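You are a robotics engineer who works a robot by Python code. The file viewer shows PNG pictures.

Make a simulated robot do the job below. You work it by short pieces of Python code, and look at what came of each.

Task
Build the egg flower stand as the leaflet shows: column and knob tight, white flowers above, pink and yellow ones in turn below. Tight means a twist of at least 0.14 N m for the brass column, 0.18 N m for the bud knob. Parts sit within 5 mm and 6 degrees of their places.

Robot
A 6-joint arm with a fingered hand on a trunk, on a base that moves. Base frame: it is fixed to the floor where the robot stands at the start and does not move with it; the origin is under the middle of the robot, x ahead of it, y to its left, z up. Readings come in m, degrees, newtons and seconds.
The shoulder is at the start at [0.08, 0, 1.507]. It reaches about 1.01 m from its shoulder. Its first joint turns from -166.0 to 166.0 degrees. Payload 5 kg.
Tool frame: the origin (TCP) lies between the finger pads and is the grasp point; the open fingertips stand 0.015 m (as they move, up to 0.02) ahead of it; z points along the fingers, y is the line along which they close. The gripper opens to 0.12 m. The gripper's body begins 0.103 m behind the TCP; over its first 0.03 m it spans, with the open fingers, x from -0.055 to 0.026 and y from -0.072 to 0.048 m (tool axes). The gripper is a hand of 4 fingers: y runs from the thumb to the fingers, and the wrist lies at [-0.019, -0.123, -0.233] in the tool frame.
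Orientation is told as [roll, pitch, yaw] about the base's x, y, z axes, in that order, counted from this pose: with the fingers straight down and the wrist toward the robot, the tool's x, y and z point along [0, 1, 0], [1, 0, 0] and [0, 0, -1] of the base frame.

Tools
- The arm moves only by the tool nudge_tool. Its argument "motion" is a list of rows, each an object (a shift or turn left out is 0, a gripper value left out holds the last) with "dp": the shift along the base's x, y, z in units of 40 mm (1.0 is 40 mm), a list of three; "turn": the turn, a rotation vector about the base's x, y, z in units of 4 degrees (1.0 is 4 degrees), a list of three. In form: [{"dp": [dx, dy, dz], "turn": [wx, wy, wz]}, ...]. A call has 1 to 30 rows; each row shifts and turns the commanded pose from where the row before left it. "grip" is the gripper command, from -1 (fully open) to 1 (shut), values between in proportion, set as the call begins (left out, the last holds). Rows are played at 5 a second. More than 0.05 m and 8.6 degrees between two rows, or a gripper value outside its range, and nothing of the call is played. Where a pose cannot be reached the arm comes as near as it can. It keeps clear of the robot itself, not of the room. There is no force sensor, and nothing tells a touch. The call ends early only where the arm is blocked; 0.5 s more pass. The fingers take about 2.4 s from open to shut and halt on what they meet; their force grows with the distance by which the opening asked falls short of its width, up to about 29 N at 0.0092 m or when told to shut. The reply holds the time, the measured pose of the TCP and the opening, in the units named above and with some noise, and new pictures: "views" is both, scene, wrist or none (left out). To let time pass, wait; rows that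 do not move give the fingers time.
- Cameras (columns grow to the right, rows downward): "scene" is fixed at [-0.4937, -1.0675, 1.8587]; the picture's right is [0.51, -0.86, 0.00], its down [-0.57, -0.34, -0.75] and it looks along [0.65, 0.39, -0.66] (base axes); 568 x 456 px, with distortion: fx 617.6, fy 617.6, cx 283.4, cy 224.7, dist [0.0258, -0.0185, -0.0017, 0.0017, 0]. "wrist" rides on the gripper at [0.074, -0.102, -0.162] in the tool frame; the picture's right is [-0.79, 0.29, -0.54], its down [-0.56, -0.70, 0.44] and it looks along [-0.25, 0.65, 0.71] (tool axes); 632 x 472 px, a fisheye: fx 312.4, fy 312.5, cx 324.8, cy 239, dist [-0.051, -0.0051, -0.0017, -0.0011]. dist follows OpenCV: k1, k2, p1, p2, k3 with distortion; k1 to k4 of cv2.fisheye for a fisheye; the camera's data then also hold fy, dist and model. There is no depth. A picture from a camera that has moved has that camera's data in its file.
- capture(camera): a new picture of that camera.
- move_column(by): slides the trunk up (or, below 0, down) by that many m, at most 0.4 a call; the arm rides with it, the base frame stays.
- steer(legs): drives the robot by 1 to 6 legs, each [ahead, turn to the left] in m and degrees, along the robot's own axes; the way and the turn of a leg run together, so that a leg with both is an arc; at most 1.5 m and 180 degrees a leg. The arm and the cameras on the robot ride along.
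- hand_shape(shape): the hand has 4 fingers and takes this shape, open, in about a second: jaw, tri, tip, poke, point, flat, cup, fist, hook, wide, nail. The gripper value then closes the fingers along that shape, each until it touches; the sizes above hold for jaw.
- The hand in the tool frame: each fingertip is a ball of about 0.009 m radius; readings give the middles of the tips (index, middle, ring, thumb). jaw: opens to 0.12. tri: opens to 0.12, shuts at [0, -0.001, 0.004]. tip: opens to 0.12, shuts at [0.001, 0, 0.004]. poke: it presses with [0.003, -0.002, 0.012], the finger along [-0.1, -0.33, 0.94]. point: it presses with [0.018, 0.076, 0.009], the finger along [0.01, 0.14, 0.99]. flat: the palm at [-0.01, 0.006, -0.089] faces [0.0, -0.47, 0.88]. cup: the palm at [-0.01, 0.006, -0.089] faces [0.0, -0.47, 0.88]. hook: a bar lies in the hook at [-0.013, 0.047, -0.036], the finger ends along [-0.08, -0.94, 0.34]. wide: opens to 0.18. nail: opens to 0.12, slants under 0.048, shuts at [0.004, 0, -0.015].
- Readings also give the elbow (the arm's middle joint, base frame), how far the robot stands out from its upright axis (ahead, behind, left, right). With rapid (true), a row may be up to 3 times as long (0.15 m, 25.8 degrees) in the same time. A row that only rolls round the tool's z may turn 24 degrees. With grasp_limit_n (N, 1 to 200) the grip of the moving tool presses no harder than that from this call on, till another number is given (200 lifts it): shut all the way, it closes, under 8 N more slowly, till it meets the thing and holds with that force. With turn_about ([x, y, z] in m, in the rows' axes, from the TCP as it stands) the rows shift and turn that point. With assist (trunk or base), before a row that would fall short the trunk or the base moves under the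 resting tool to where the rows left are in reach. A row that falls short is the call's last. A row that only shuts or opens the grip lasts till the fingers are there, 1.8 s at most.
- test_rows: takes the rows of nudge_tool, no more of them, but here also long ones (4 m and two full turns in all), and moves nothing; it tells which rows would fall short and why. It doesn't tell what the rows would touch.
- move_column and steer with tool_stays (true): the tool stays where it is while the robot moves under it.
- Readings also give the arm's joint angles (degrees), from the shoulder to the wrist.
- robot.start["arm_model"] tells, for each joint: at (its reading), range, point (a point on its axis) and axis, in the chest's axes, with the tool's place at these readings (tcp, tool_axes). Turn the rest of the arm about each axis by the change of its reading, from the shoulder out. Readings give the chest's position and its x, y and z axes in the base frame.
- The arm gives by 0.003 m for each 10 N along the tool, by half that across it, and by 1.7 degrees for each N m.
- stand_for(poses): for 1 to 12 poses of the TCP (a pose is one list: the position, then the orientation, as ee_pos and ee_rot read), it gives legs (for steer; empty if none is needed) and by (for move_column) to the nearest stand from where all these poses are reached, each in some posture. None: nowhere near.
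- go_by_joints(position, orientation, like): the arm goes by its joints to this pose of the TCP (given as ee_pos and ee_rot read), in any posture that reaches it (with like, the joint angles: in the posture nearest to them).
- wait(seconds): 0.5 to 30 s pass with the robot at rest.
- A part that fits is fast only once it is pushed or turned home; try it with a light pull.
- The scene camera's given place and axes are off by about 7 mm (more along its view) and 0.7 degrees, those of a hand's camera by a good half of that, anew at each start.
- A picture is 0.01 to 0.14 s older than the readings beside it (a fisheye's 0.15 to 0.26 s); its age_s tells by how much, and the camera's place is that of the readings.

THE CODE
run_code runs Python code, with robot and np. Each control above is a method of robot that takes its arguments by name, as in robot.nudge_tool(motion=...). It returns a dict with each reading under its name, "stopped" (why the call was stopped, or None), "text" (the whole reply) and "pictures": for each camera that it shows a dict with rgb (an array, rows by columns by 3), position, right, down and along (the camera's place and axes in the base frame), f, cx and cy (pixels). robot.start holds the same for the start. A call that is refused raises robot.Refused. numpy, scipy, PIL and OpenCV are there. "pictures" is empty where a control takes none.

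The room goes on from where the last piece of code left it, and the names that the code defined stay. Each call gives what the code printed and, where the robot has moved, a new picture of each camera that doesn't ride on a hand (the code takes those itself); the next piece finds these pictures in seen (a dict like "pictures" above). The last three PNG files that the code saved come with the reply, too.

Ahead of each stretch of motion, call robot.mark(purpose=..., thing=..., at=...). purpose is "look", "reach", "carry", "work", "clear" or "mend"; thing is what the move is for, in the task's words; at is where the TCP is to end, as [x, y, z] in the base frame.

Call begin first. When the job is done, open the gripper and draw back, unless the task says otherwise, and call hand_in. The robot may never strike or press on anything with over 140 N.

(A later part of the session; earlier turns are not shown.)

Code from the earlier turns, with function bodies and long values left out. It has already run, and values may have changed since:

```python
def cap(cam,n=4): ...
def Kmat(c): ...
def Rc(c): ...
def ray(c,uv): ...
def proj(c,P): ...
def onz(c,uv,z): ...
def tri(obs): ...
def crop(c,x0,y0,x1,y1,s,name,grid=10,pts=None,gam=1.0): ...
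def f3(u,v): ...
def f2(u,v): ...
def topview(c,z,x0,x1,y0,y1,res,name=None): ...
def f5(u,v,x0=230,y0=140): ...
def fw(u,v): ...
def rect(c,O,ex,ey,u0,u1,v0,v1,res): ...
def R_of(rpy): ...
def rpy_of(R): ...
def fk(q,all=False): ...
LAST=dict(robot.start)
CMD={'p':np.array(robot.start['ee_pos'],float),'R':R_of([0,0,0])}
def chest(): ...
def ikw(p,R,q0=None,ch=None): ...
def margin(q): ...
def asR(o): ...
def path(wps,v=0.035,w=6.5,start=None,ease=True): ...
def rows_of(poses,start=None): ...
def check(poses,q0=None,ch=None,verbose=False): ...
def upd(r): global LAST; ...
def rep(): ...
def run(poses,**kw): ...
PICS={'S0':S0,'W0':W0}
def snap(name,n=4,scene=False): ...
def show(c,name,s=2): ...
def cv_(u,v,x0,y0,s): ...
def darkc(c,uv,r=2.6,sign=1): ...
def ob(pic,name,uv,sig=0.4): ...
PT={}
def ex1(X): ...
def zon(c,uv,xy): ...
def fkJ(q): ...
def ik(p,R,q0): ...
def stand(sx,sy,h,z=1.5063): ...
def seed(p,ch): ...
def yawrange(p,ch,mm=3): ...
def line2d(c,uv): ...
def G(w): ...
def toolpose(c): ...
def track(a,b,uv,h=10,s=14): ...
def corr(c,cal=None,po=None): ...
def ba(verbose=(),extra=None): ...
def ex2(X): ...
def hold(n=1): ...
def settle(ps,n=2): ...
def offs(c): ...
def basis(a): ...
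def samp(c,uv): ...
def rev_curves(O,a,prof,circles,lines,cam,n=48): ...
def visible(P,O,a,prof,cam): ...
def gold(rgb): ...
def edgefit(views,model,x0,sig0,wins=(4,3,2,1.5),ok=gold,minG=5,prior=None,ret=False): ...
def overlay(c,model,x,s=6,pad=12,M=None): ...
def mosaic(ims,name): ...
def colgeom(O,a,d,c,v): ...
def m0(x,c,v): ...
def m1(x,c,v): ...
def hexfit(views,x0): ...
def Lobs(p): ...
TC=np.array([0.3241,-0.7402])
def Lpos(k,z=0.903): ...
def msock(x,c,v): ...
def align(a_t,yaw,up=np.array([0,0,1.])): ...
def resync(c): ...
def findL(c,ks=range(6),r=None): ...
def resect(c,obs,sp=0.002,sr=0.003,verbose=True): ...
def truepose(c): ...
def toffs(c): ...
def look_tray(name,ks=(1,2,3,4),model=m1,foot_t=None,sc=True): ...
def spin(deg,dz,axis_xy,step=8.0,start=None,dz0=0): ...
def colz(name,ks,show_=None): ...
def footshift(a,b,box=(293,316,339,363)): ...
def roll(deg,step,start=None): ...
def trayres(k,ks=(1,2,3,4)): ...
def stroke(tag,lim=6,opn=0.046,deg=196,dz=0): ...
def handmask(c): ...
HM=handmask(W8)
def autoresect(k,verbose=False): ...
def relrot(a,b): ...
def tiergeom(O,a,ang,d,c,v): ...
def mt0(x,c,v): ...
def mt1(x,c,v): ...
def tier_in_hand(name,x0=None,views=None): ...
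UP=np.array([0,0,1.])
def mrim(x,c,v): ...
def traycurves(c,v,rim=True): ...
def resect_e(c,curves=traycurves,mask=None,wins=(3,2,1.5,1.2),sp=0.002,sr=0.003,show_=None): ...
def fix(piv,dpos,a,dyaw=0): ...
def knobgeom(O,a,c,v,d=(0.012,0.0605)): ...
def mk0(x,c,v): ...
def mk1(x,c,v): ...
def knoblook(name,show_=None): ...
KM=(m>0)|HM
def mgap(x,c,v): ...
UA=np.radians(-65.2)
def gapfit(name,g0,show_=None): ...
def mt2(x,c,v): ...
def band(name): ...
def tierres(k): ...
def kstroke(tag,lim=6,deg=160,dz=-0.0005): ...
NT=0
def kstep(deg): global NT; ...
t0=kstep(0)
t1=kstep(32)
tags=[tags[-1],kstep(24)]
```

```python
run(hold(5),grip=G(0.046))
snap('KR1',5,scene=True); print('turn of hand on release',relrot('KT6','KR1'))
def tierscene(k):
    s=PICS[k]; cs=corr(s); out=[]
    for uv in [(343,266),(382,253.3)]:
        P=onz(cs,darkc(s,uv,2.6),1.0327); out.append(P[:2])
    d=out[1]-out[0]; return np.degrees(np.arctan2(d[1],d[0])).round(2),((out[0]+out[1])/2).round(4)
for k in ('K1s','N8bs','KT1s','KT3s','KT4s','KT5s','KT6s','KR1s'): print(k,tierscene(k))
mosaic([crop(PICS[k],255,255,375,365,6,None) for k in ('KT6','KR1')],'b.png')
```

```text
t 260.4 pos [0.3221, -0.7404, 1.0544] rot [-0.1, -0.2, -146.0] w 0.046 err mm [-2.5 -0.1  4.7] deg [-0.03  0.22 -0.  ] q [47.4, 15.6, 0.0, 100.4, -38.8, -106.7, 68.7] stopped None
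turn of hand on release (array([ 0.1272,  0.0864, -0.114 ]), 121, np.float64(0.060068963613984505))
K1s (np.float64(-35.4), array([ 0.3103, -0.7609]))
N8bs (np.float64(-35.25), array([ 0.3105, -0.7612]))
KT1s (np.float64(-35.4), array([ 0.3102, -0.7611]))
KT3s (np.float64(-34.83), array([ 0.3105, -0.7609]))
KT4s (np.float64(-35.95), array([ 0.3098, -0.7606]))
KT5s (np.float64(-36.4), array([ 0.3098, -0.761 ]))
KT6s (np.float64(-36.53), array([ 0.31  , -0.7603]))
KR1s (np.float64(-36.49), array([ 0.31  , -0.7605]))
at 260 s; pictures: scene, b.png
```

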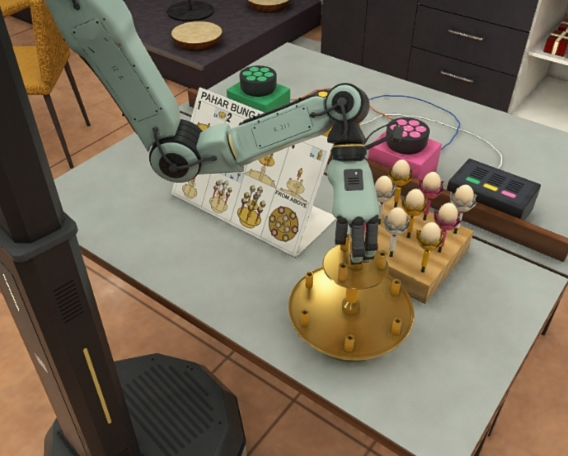

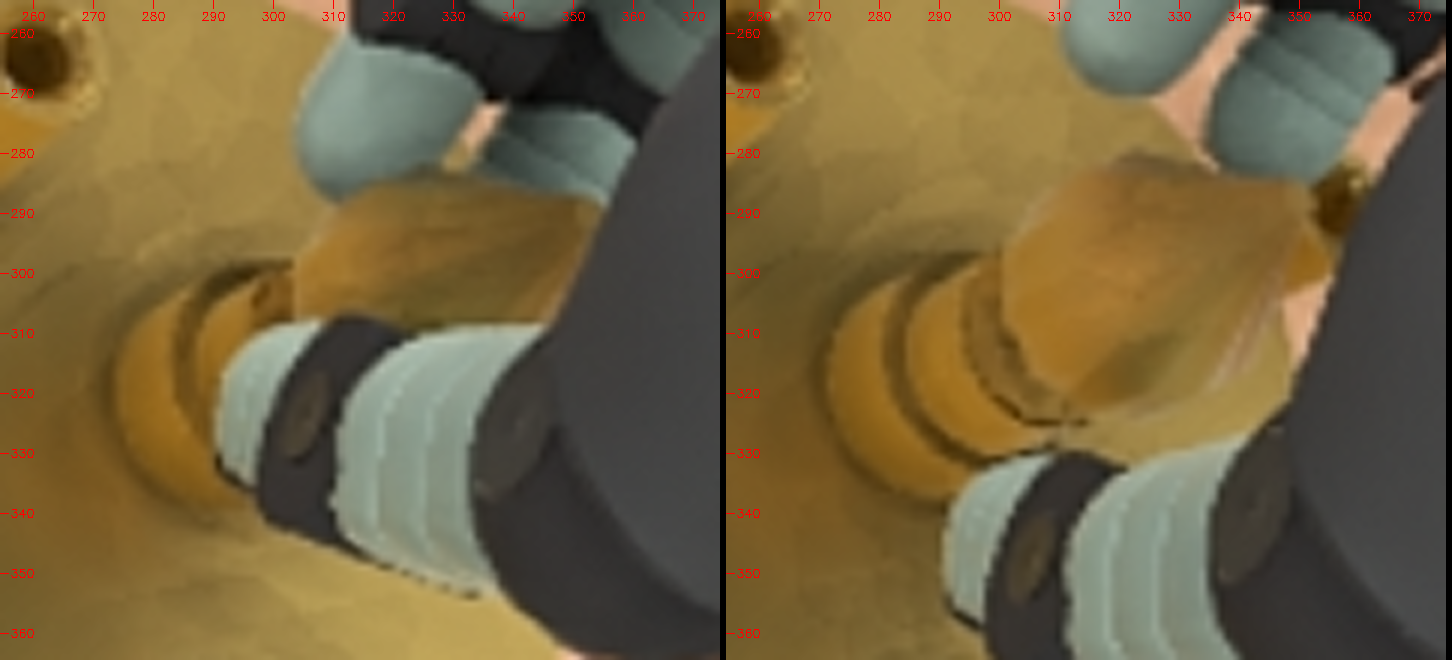

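```python
run(roll(72,18))
run(hold(7),grip=1.0,grasp_limit_n=28); print(LAST['fingertips'])
tags=[kstep(0)]
tags.append(kstep(14)); print(tierscene(tags[-1]+'s'))
mosaic([crop(PICS[k],255,255,375,365,6,None) for k in tags],'b.png')
```

```text
t 261.9 pos [0.3238, -0.7396, 1.0518] rot [-0.1, -0.1, -73.9] w 0.046 err mm [-0.8  0.7  2.1] deg [-0.12  0.07  0.1 ] q [64.1, 5.8, 0.0, 113.5, 3.1, -82.4, -4.8] stopped None
t 264.5 pos [0.3231, -0.738, 1.0514] rot [-0.1, 0.0, -74.1] w 0.0187 err mm [-1.5  2.3  1.7] deg [-0.03  0.1  -0.1 ] q [64.1, 5.7, 0.0, 113.6, 3.1, -82.4, -4.6] stopped None
[[0.0124, 0.0155, 0.0046], [-0.0127, 0.0177, 0.0041], [-0.033, -0.0071, -0.0746], [-0.0004, -0.02, 0.003]]
po [-2.7  1.4 -1.   3.4  6.5 -2. ] ([220], 0.25)
KT7 [[0.0124, 0.0155, 0.0046], [-0.0127, 0.0177, 0.0041], [-0.033, -0.0071, -0.0746], [-0.0004, -0.02, 0.003]] true [1.1 2.1 0.6] [-0.41  0.13 -0.15] reading [-0.01 -0.05 -0.17] tier -66.4 {1: [0.0, -0.2], 2: [-0.0, -0.0], 3: [0.3, 0.1], 4: [0.4, 0.1]}
t 265.7 pos [0.3238, -0.7381, 1.0516] rot [0.0, 0.2, -87.7] w 0.0177 err mm [-0.8  2.2  1.9] deg [0.2  0.01 0.3 ] q [59.9, 5.5, 0.0, 113.9, -7.5, -83.4, 11.0] stopped None
po [-2.9 -0.2 -1.1 -1.   5.7 -4. ] ([233], 0.19)
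KT8 [[0.0117, 0.0154, 0.0048], [-0.0127, 0.0194, 0.0036], [-0.0327, -0.0047, -0.0782], [-0.0037, -0.0198, 0.0039]] true [2.5 1.3 0.4] [0.08 0.33 0.34] reading [ 0.17 -0.06  0.36] tier -66.4 {1: [0.1, -0.2], 2: [-0.0, -0.1], 3: [0.3, 0.1], 4: [0.4, 0.1]}
(np.float64(-36.92), array([ 0.3097, -0.7608]))
at 266 s; pictures: scene, b.png
```

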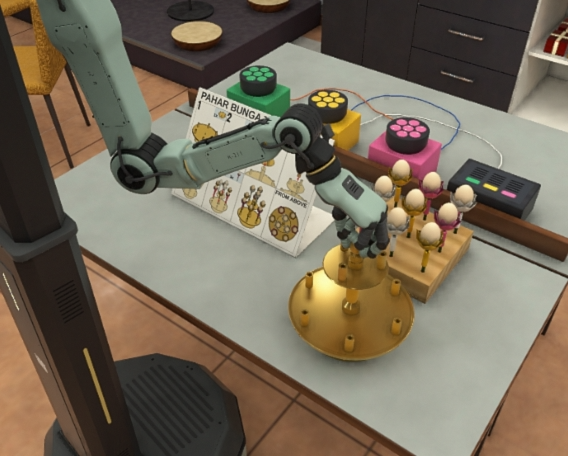

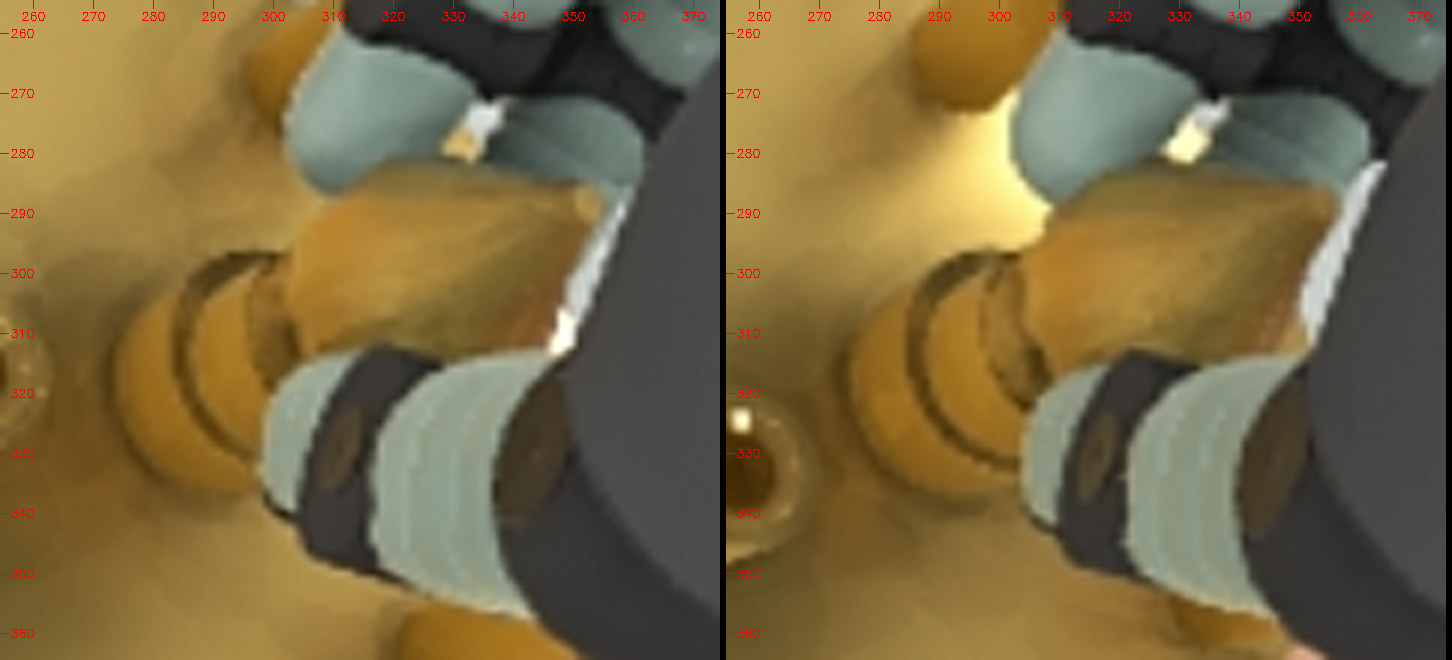

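```python
robot.mark(purpose='clear',thing='bud knob',at=[TC[0],TC[1],1.11])
run(hold(6),grip=G(0.056))
snap('KR2',6,scene=True); print('turn of hand on release',relrot('KT8','KR2'),tierscene('KR2s'),trayres('KR2s'))
show(PICS['KR2'],'a.png')
crop(PICS['W11'],30,0,280,230,6,'b.png',10)
```

```text
t 268.3 pos [0.3221, -0.7393, 1.0538] rot [0.0, 0.1, -88.0] w 0.0566 err mm [-2.5  1.   4.1] deg [ 0.1  0.  -0. ] q [59.9, 5.6, 0.0, 114.1, -7.8, -83.5, 11.2] stopped None
turn of hand on release (array([-0.0753, -0.0054, -0.4307]), 180, np.float64(0.07285982100435373)) (np.float64(-42.35), array([ 0.3044, -0.7612])) {1: [0.0, -0.2], 2: [-0.0, -0.1], 3: [0.3, 0.1], 4: [0.4, 0.1]}
at 268 s; pictures: scene, a.png, b.png
```

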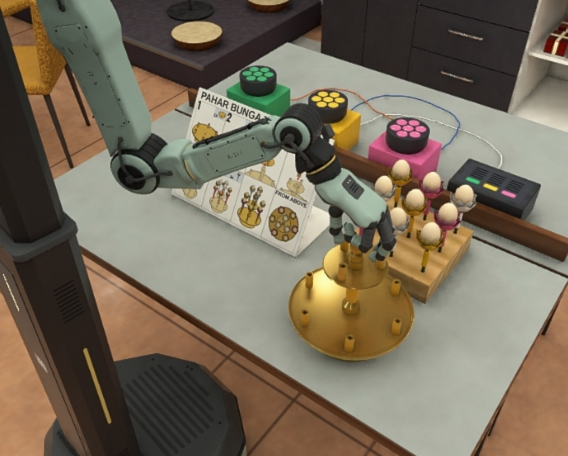

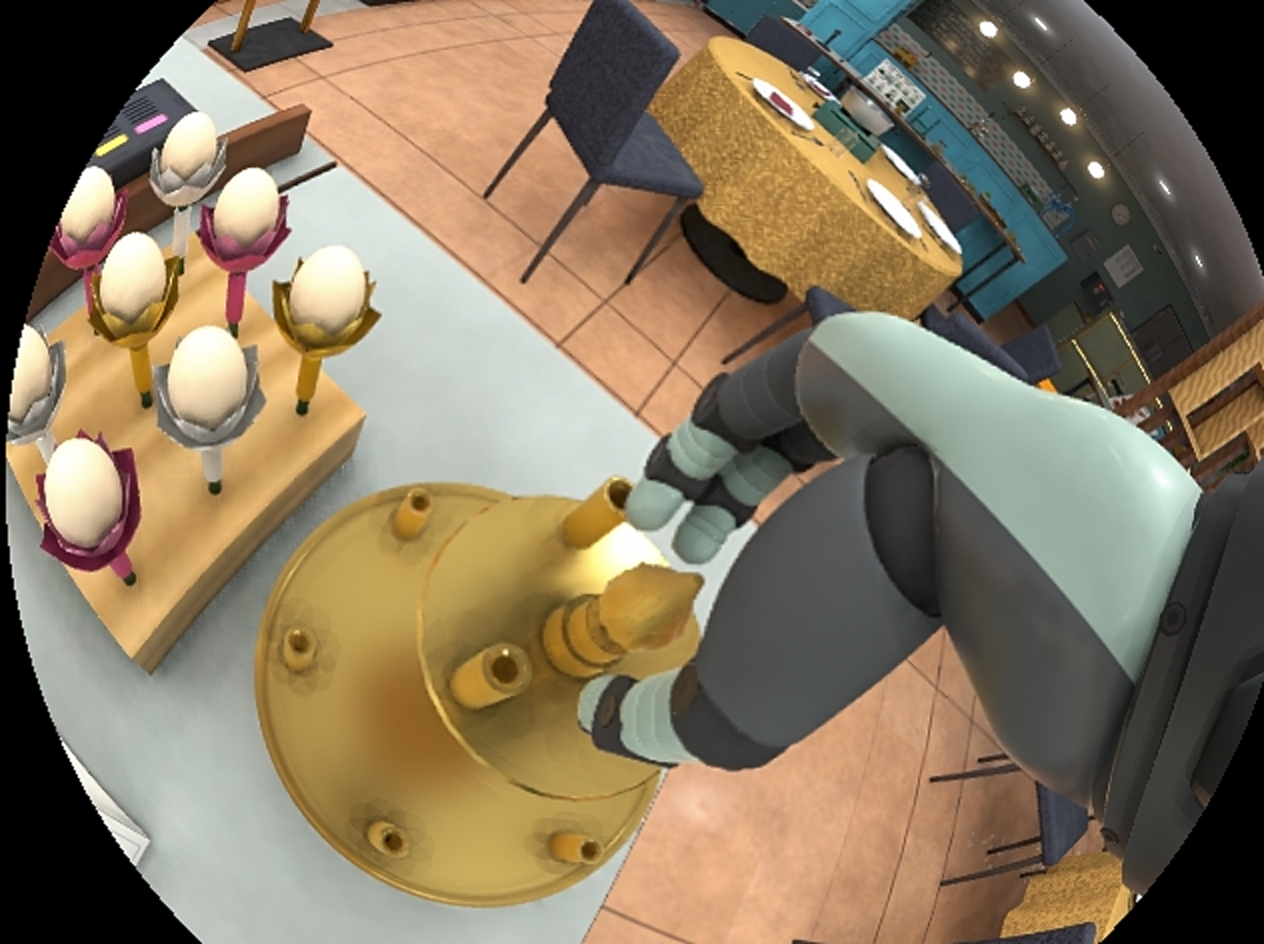

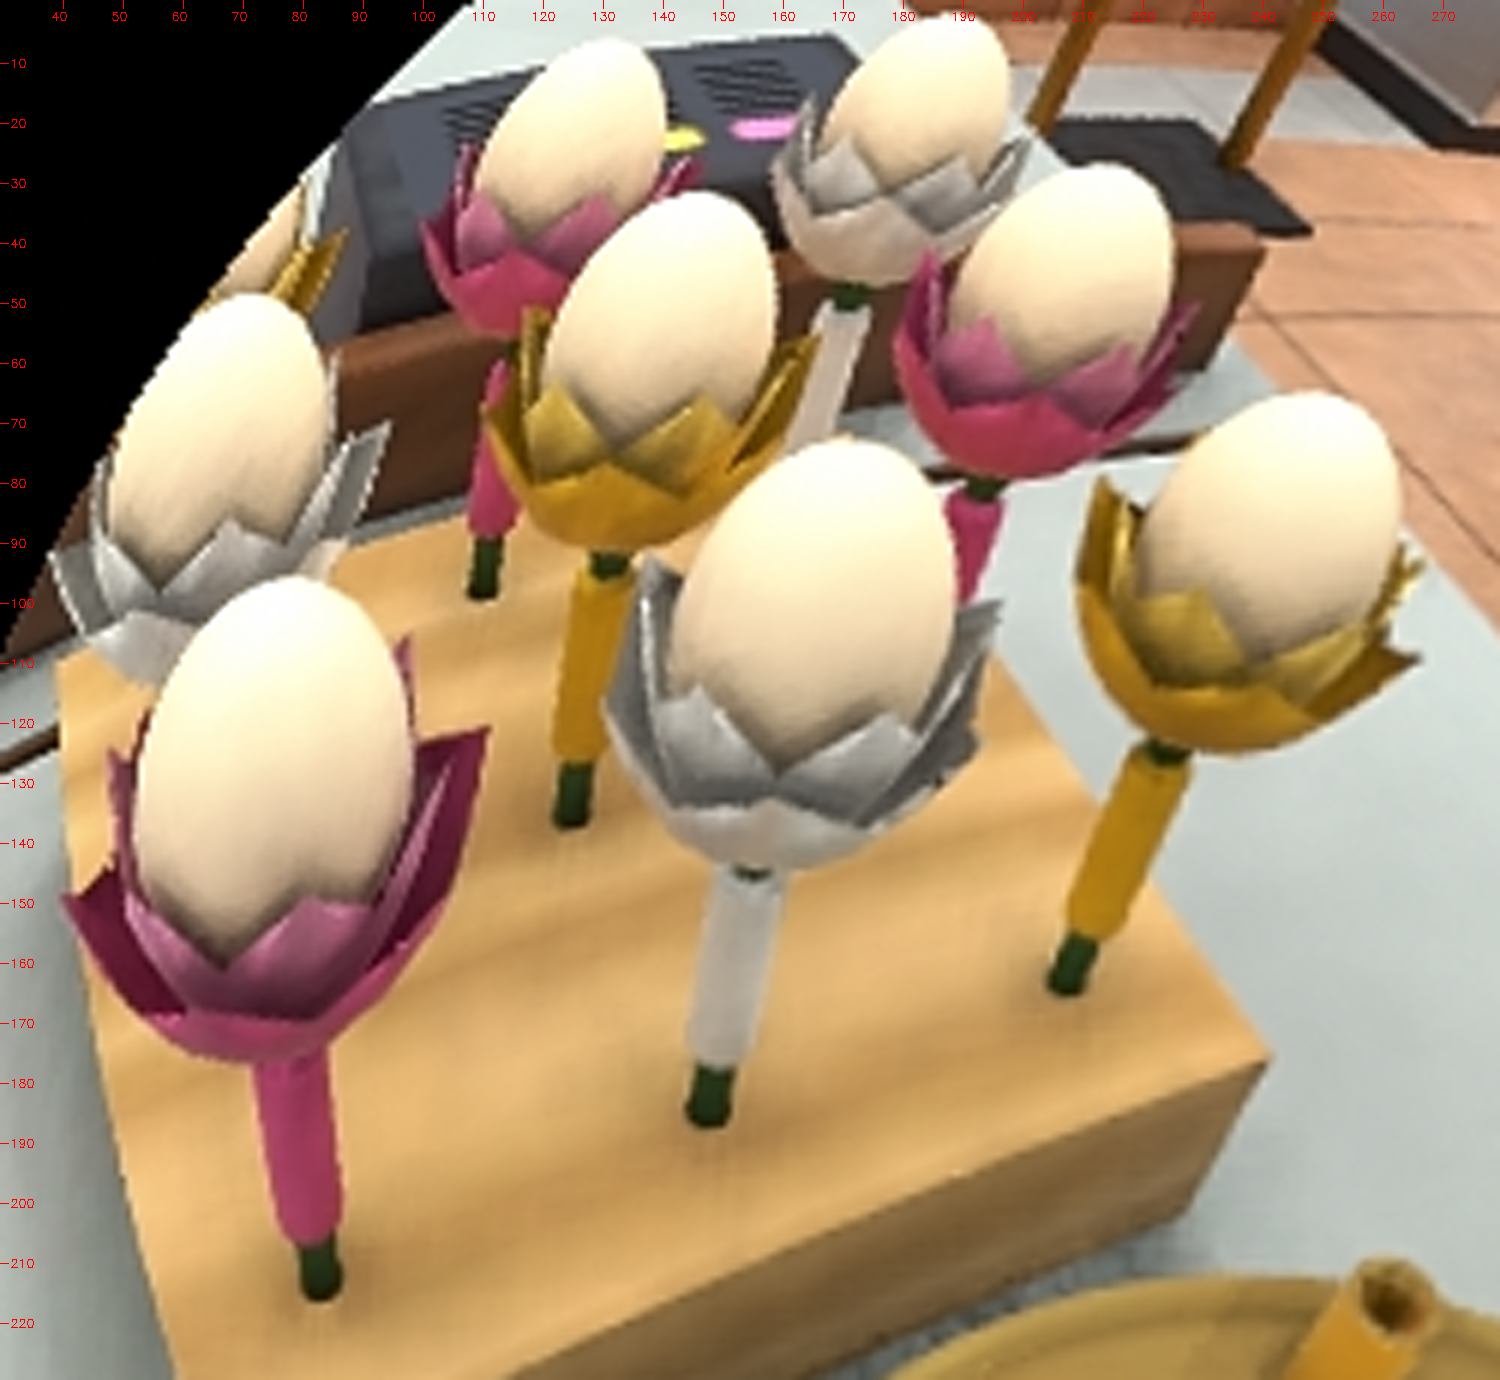

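```python
c=PICS['KR2']; resect_e(c,mask=KM,wins=(5,3,2,1.5),sp=0.003,sr=0.01); cc=corr(c); cc['mask']=HM
x=edgefit([cc],mt1,[*TC,0.9947,UA,0,0],[.003,.003,.003,.1,.01,.01],wins=(5,3,2,1.2)); print('tier',x,np.degrees(x[3]))
for k in ('W11','W7','W8'):
    PICS[k].pop('mask',None); resect_e(PICS[k],mask=HM); print(k,toffs(PICS[k]))
def eggcurve(C,a,r,ct,cam,n=48,hmin=-0.15):
    u,v,a=basis(a); A=np.stack([u*r,v*r,a*ct],1); e=np.linalg.solve(A,cam-C); D=np.linalg.norm(e); e/=D
    p=np.cross(e,[0,0,1.]); p/=np.linalg.norm(p); q=np.cross(e,p); th=np.linspace(0,2*np.pi,n,endpoint=False); rr=np.sqrt(1-1/D**2)
    S=e/D+rr*(np.outer(np.cos(th),p)+np.outer(np.sin(th),q)); T=-np.outer(np.sin(th),p)+np.outer(np.cos(th),q)
    return C+S@A.T,T@A.T,S[:,2]>hmin
def cream(rgb): return (rgb[...,0]>120)&(rgb[...,0]>rgb[...,2]+8)&(rgb[...,2]>0.55*rgb[...,0])&(rgb[...,1]>0.78*rgb[...,0])
G0=PT['st00'][:2]; e1=np.array([0.0819,-0.0096]); e2=np.array([-0.0096,-0.0819])
FP={(i,j):G0+i*e1+j*e2 for i in range(3) for j in range(3)}; KEYS=list(FP)
def megg(x,c,v):
    Ps=[];Ts=[];Vs=[]
    Cs=[np.array([x[3+2*n],x[4+2*n],x[0]]) for n in range(9)]
    for n in range(9):
        P,T,vis=eggcurve(Cs[n],UP,x[1],x[2],c['position'],n=32)
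        if v:
            d=c['position']-P; d/=np.linalg.norm(d,axis=1,keepdims=True)
            for m in range(9):
                if m!=n:
                    w=Cs[m]-P; t=(w*d).sum(1); vis&=~((t>0)&(np.linalg.norm(w-t[:,None]*d,axis=1)<0.036))
        Ps.append(P);Ts.append(T);Vs.append(vis)
    return np.concatenate(Ps),np.concatenate(Ts),np.concatenate(Vs)
V=[corr(PICS[k]) for k in ('S0','W8','W11','U5','K3','KR2')]
for c_ in V[1:]: c_['mask']=HM
x0=np.r_[0.968,0.0215,0.032,np.ravel([FP[k] for k in KEYS])]
x=edgefit(V,megg,x0,[.005,.002,.004]+[.004]*18,wins=(5,3,2,1.5),ok=cream); print(x[:3],edgefit.info)
EZ,ER,EC=x[:3]
for n,k in enumerate(KEYS): print(k,x[3+2*n:5+2*n],((x[3+2*n:5+2*n]-FP[k])*1000).round(1)); FP[k]=x[3+2*n:5+2*n].copy()
mosaic([overlay(V[i],megg,x,s_,M=edgefit.M[i],pad=30) for i,s_ in ((0,5),(2,4))],'a.png')
c=V[2]
crop(c,110,60,210,200,9,'b.png',10,pts=proj(c,[[*FP[(0,1)],z] for z in np.arange(0.85,1.001,0.01)]))
```

```text
po [-3.  -0.3  0.4 -1.9  6.3 -2.3] ([234], 0.2)
tier [ 0.3243 -0.7413  0.9939 -1.1568  0.0119  0.0177] -66.28242695776827
po [-1.5 -1.8  0.4 -3.9  2.2 -1.5] ([246], 0.19)
W11 (array([0.0006, 0.0006, 0.0028]), array([-0.0509,  0.0954, -0.0371]))
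po [-0.9 -0.2  0.3 -0.5  0.3 -4.1] ([274], 0.22)
W7 (array([ 0.001 ,  0.0015, -0.0013]), array([-0.1312,  0.192 ,  0.0171]))
po [-0.6  0.  -0.6 -1.1  1.9  1.1] ([269], 0.17)
W8 (array([ 0.0035,  0.0024, -0.0006]), array([0.1065, 0.1184, 0.1071]))
[0.9696 0.0205 0.0317] ([134, 138, 110, 149, 74, 111], 0.23)
(0, 0) [ 0.5328 -0.6655] [-1.2  0.4]
(0, 1) [ 0.5235 -0.7467] [-0.9  1.2]
(0, 2) [ 0.5144 -0.8279] [-0.4  1.9]
(1, 0) [ 0.614  -0.6751] [-1.8  0.5]
(1, 1) [ 0.6044 -0.7563] [-1.8  1.2]
(1, 2) [ 0.5956 -0.8378] [-1.1  1.6]
(2, 0) [ 0.6948 -0.6846] [-3.   0.5]
(2, 1) [ 0.6859 -0.7659] [-2.3  1.2]
(2, 2) [ 0.6768 -0.8471] [-1.8  1.9]
at 268 s; pictures: a.png, b.png
```

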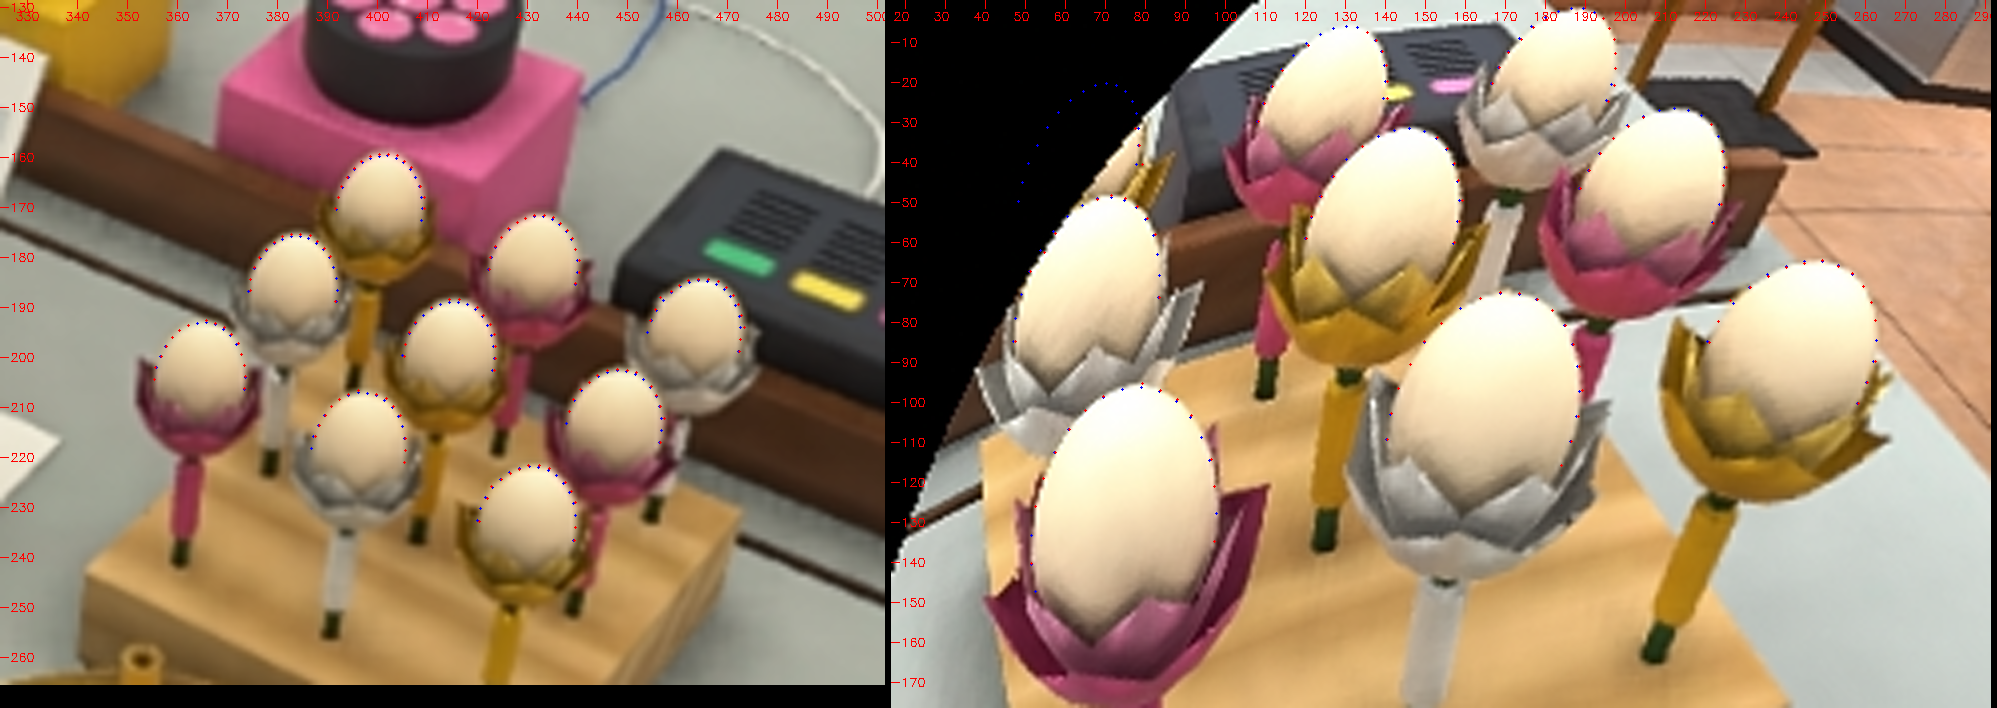

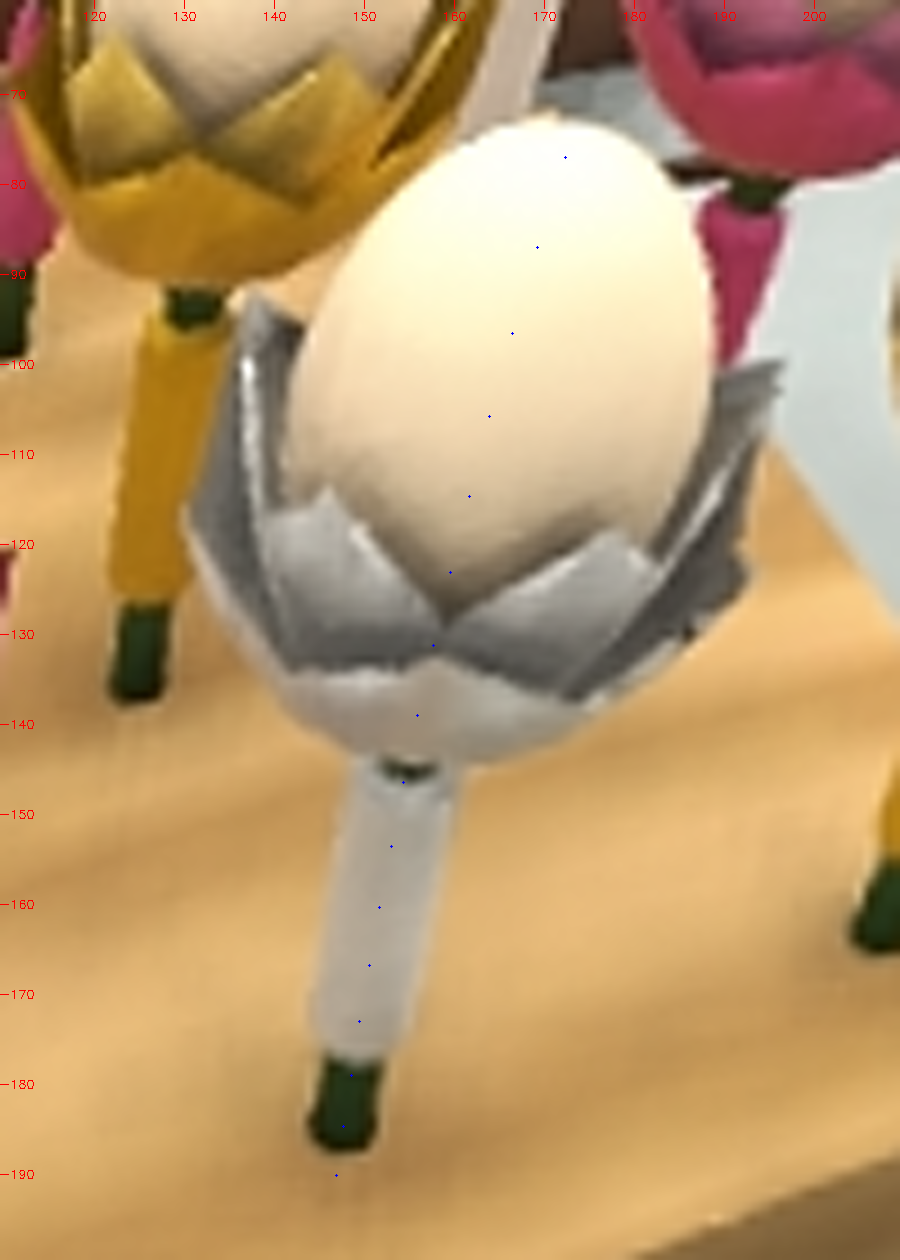

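```python
UA=np.radians(-66.3); UC=np.array([0.3241,-0.7406]); UZ=1.0325
def Upos(k,z=UZ): a=UA+np.radians(120)*k; return np.array([UC[0]+0.0485*np.cos(a),UC[1]+0.0485*np.sin(a),z])
OFF=np.array([-0.0005,0.0,0.0005])   # true minus commanded
def go(ps,**kw):
    m=check(ps); assert m[0]>1.0 and m[1]<1e-3,m[:2]
    t_=robot.test_rows(motion=rows_of(ps[:30]))['text']; assert 'every row' in t_,t_
    return run(ps,**kw)
k=(0,1); Rf=R_of([0,0,-66]); g=np.r_[FP[k],0.978]-OFF; p=CMD['p']
ps=path([(p+[0,0,0.04],CMD['R']),([0.43,-0.744,1.09],[0,0,-76]),(g+[-0.005,0,0.06],Rf),(g+[0,0,0.03],Rf),(g,Rf)],v=0.03)
robot.mark(purpose='reach',thing='white flower',at=g.tolist())
go(settle(ps,2),grip=G(0.058))
c=snap('F1a',5,scene=True); print(offs(c))
def me1(x,c,v):
    return eggcurve(x[:3],UP,ER,EC,c['position'],n=48,hmin=-0.3)
cc=corr(c); p,R=toolpose(c)
x=edgefit([cc],me1,np.r_[FP[k],EZ],[.004,.004,.001],wins=(6,4,2,1.5),ok=cream); print(x,edgefit.info,'in tool',R.T@(x-p))
mosaic([overlay(cc,me1,x,6,M=edgefit.M[0],pad=60),crop(PICS['F1as'],350,150,450,270,7,None)],'a.png')
```

```text
t 271.2 pos [0.5237, -0.7493, 0.9805] rot [0.1, -0.1, -65.9] w 0.0574 err mm [-0.3 -2.6  3. ] deg [-0.05 -0.13  0.1 ] q [42.4, 14.7, 0.0, 89.1, -5.3, -67.1, 8.8] stopped None
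(array([-0.0005, -0.0016,  0.0025]), array([-0.0452, -0.1289,  0.078 ]))
[ 0.5232 -0.7484  0.9698] ([24], 0.25) in tool [-0.0003  0.      0.0103]
at 271 s; pictures: scene, a.png
```

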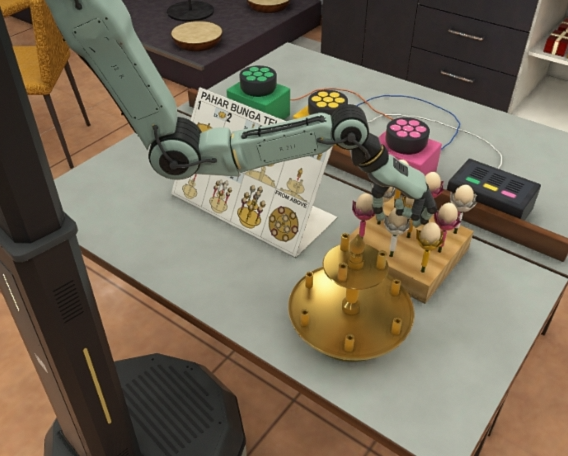

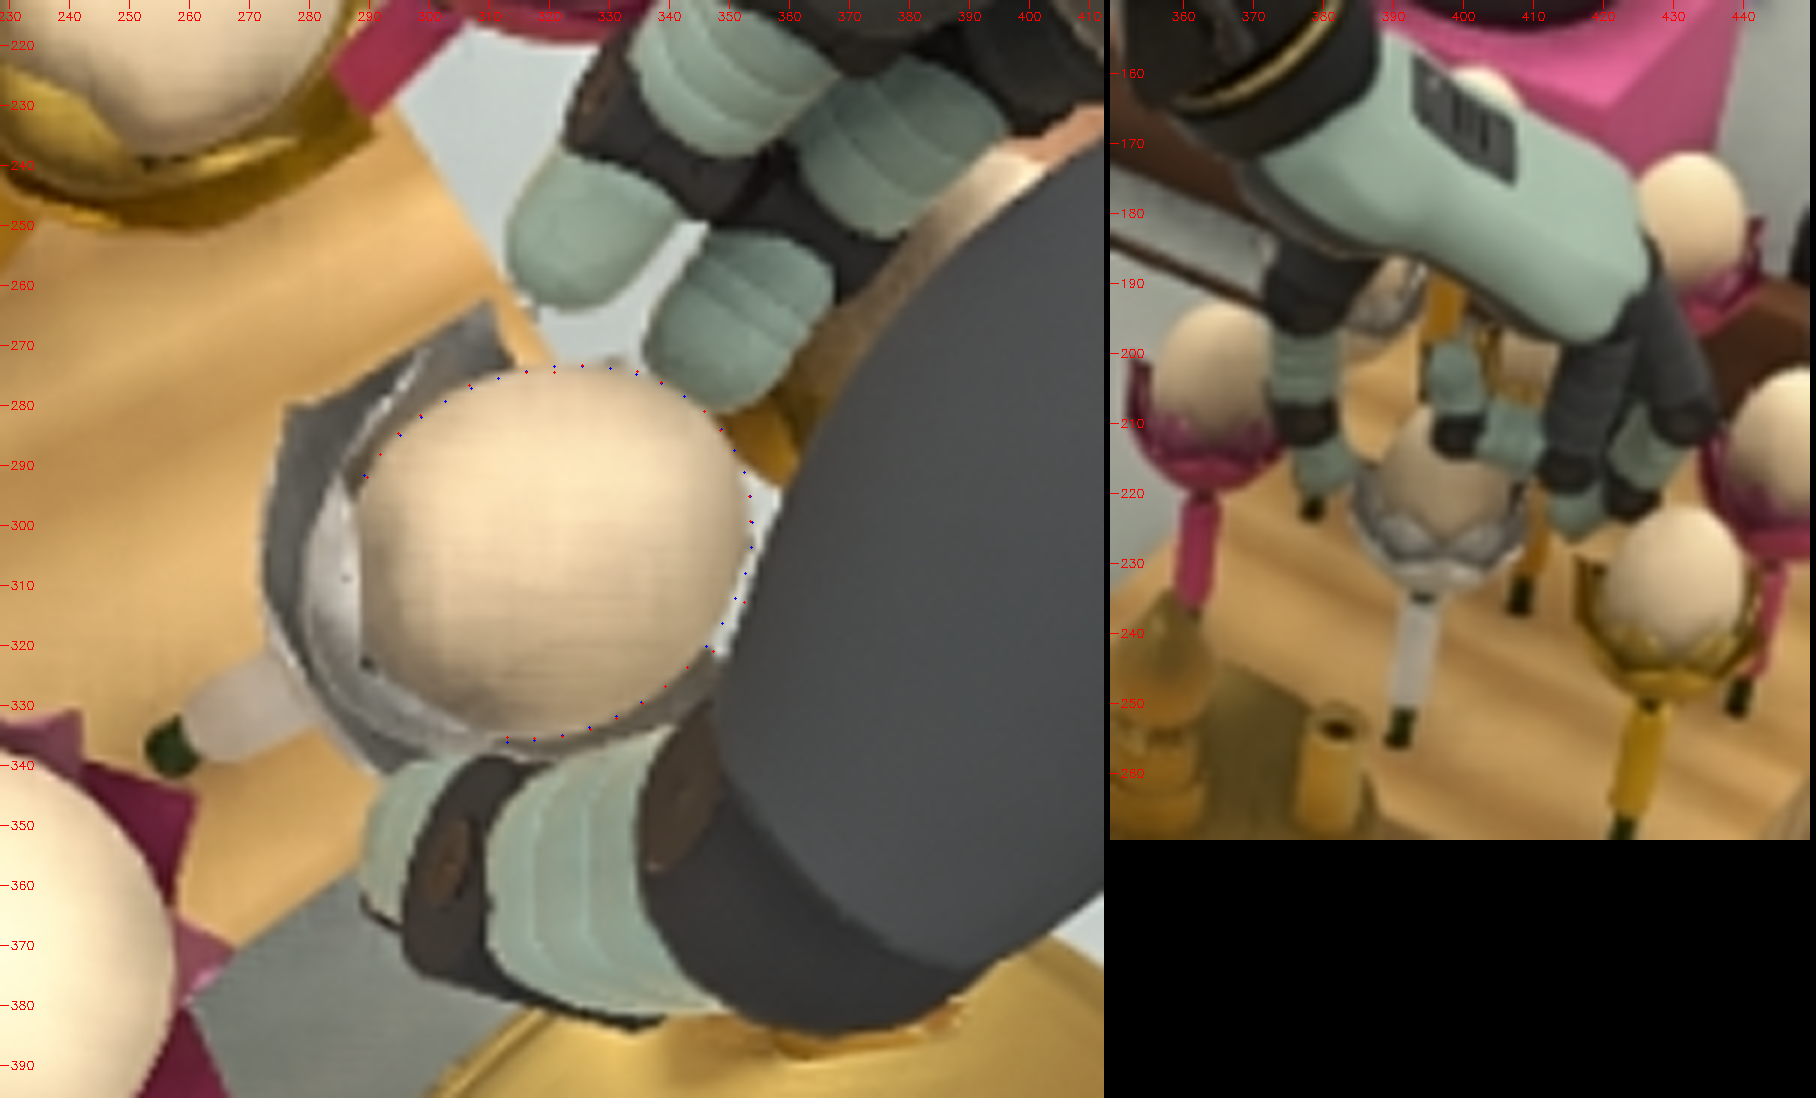

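```python
g=CMD['p']+[0,0,-0.0015]
run([(g,CMD['R'])]*7,grip=1.0,grasp_limit_n=8); print(LAST['fingertips'])
snap('F1b',4,scene=True)
robot.mark(purpose='carry',thing='white flower',at=Upos(2,1.15).tolist())
run(settle([(g+[0,0,dz],CMD['R']) for dz in (0.002,0.006,0.010,0.012)],1)); print(LAST['fingertips'])
snap('F1c',4,scene=True)
mosaic([crop(PICS[k],235,235,385,375,5,None) for k in ('F1b','F1c')],'a.png')
mosaic([crop(PICS[k],360,180,440,270,8,None) for k in ('F1bs','F1cs')],'b.png')
```

```text
t 272.9 pos [0.5247, -0.7486, 0.9794] rot [0.1, -0.2, -66.0] w 0.0484 err mm [ 0.7 -1.9  3.4] deg [-0.14 -0.17  0.  ] q [42.3, 14.6, 0.0, 89.2, -5.4, -66.9, 8.9] stopped None
[[0.0112, 0.0325, 0.0048], [-0.0115, 0.0335, 0.0052], [-0.0333, -0.0073, -0.0732], [-0.0005, -0.0361, 0.0023]]
t 274.4 pos [0.5231, -0.7452, 0.9918] rot [0.1, -0.1, -66.0] w 0.0386 err mm [-0.9  1.5  3.8] deg [-0.05 -0.13  0.  ] q [42.4, 14.5, 0.0, 91.2, -5.3, -69.0, 8.7] stopped None
[[0.0108, 0.0258, 0.0044], [-0.0121, 0.0272, 0.004], [-0.0333, -0.0073, -0.0732], [0.0005, -0.026, 0.0023]]
at 274 s; pictures: scene, a.png, b.png
```

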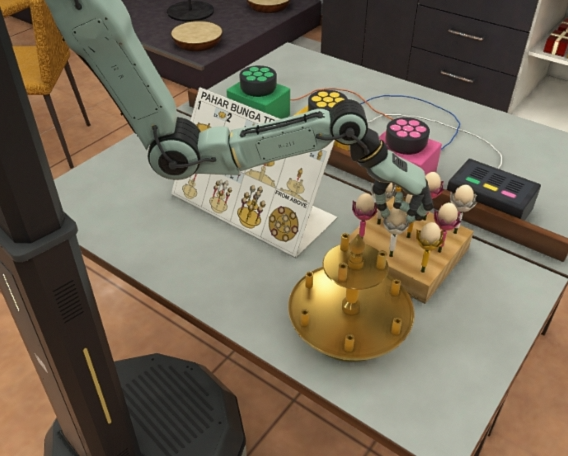

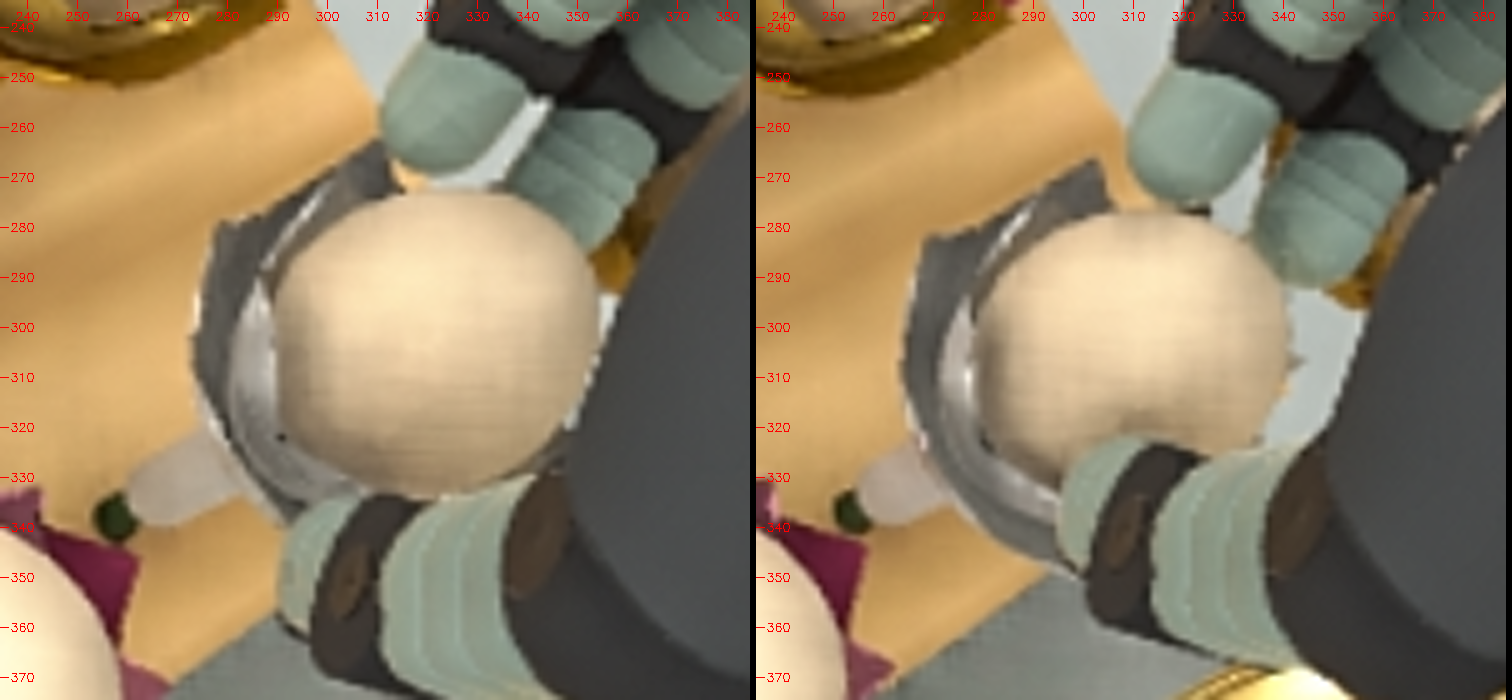

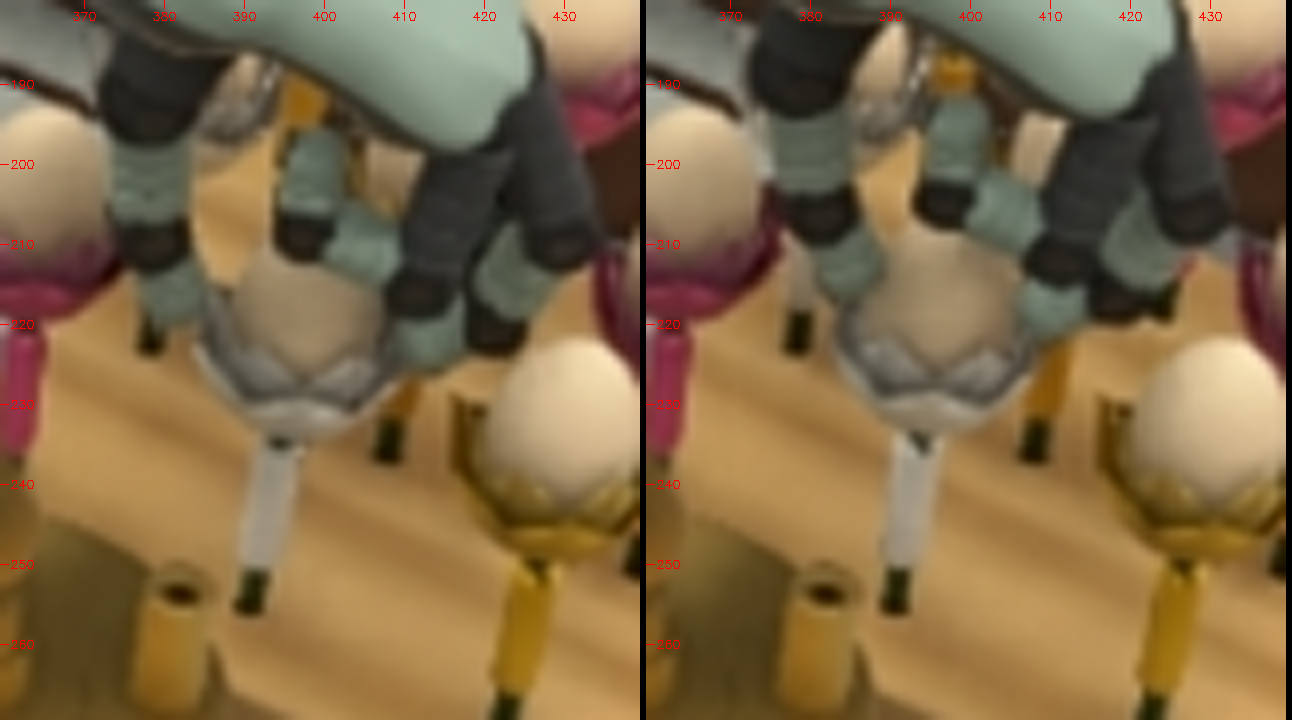

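```python
INRACK=set(KEYS)
def rackcurves(c,v,skip=()):
    Ps=[];Ts=[];Vs=[]
    Cs={k:np.r_[FP[k],EZ] for k in sorted(INRACK)}
    for k in Cs:
        if k in skip: continue
        P,T,vis=eggcurve(Cs[k],UP,ER,EC,c['position'],n=40,hmin=0.0)
        if v:
            d=c['position']-P; d/=np.linalg.norm(d,axis=1,keepdims=True)
            for m in Cs:
                if m!=k:
                    w=Cs[m]-P; t=(w*d).sum(1); vis&=~((t>0)&(np.linalg.norm(w-t[:,None]*d,axis=1)<0.036))
            uv=proj(c,P); vis&=(uv[:,0]>10)&(uv[:,1]>3)&(uv[:,1]<468)&(np.hypot(uv[:,0]-324.8,uv[:,1]-239)<310)
        Ps.append(P);Ts.append(T);Vs.append(vis)
    return np.concatenate(Ps),np.concatenate(Ts),np.concatenate(Vs)
for k in ('F1a','F1b','F1c'):
    c=PICS[k]; c['po']=np.zeros(6); resect_e(c,lambda cc,v:rackcurves(cc,v,[(0,1)]),mask=HM,wins=(5,3,2,1.5)); p,R=truepose(c); print(k,p,toffs(c))
    x=edgefit([corr(c)],me1,np.r_[FP[(0,1)],EZ],[.004,.004,.003],wins=(4,2,1.5),ok=cream); print('  egg',x,R.T@(x-p))
    tp=p+np.array(c['tips'])[[0,1,3]]@R.T; print('  tips radial',np.linalg.norm(tp[:,:2]-x[:2],axis=1),'above equator',tp[:,2]-x[2])
show(PICS['F1c'],'a.png')
```

```text
po [-0.9 -1.   1.4  0.1  0.8 -0.5] ([129], 0.17)
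F1a [ 0.5248 -0.7492  0.9791] (array([ 0.0008, -0.0025,  0.0016]), array([-0.0841, -0.0953,  0.0794]))
  egg [ 0.5248 -0.7485  0.9698] [ 0.0002 -0.0007  0.0093]
  tips radial [0.0406 0.0399 0.0386] above equator [0.004  0.0039 0.0062]
po [-1.   0.   0.1 -0.3  0.9 -0. ] ([135], 0.19)
F1b [ 0.5254 -0.7491  0.9788] (array([ 0.0014, -0.0024,  0.0028]), array([-0.1521, -0.2479,  0.0611]))
  egg [ 0.5253 -0.7495  0.9695] [-0.0003  0.0004  0.0092]
  tips radial [0.0341 0.035  0.0365] above equator [0.0046 0.0041 0.0068]
po [-2.1  0.8  0.3 -1.1  1.5  0.4] ([128], 0.2)
F1c [ 0.5234 -0.7465  0.9898] (array([-0.0006,  0.0002,  0.0018]), array([-0.2027, -0.2125,  0.0659]))
  egg [ 0.5256 -0.7464  0.9689] [0.002  0.0007 0.0209]
  tips radial [0.0265 0.0299 0.0269] above equator [0.0167 0.017  0.0185]
at 274 s; pictures: a.png
```

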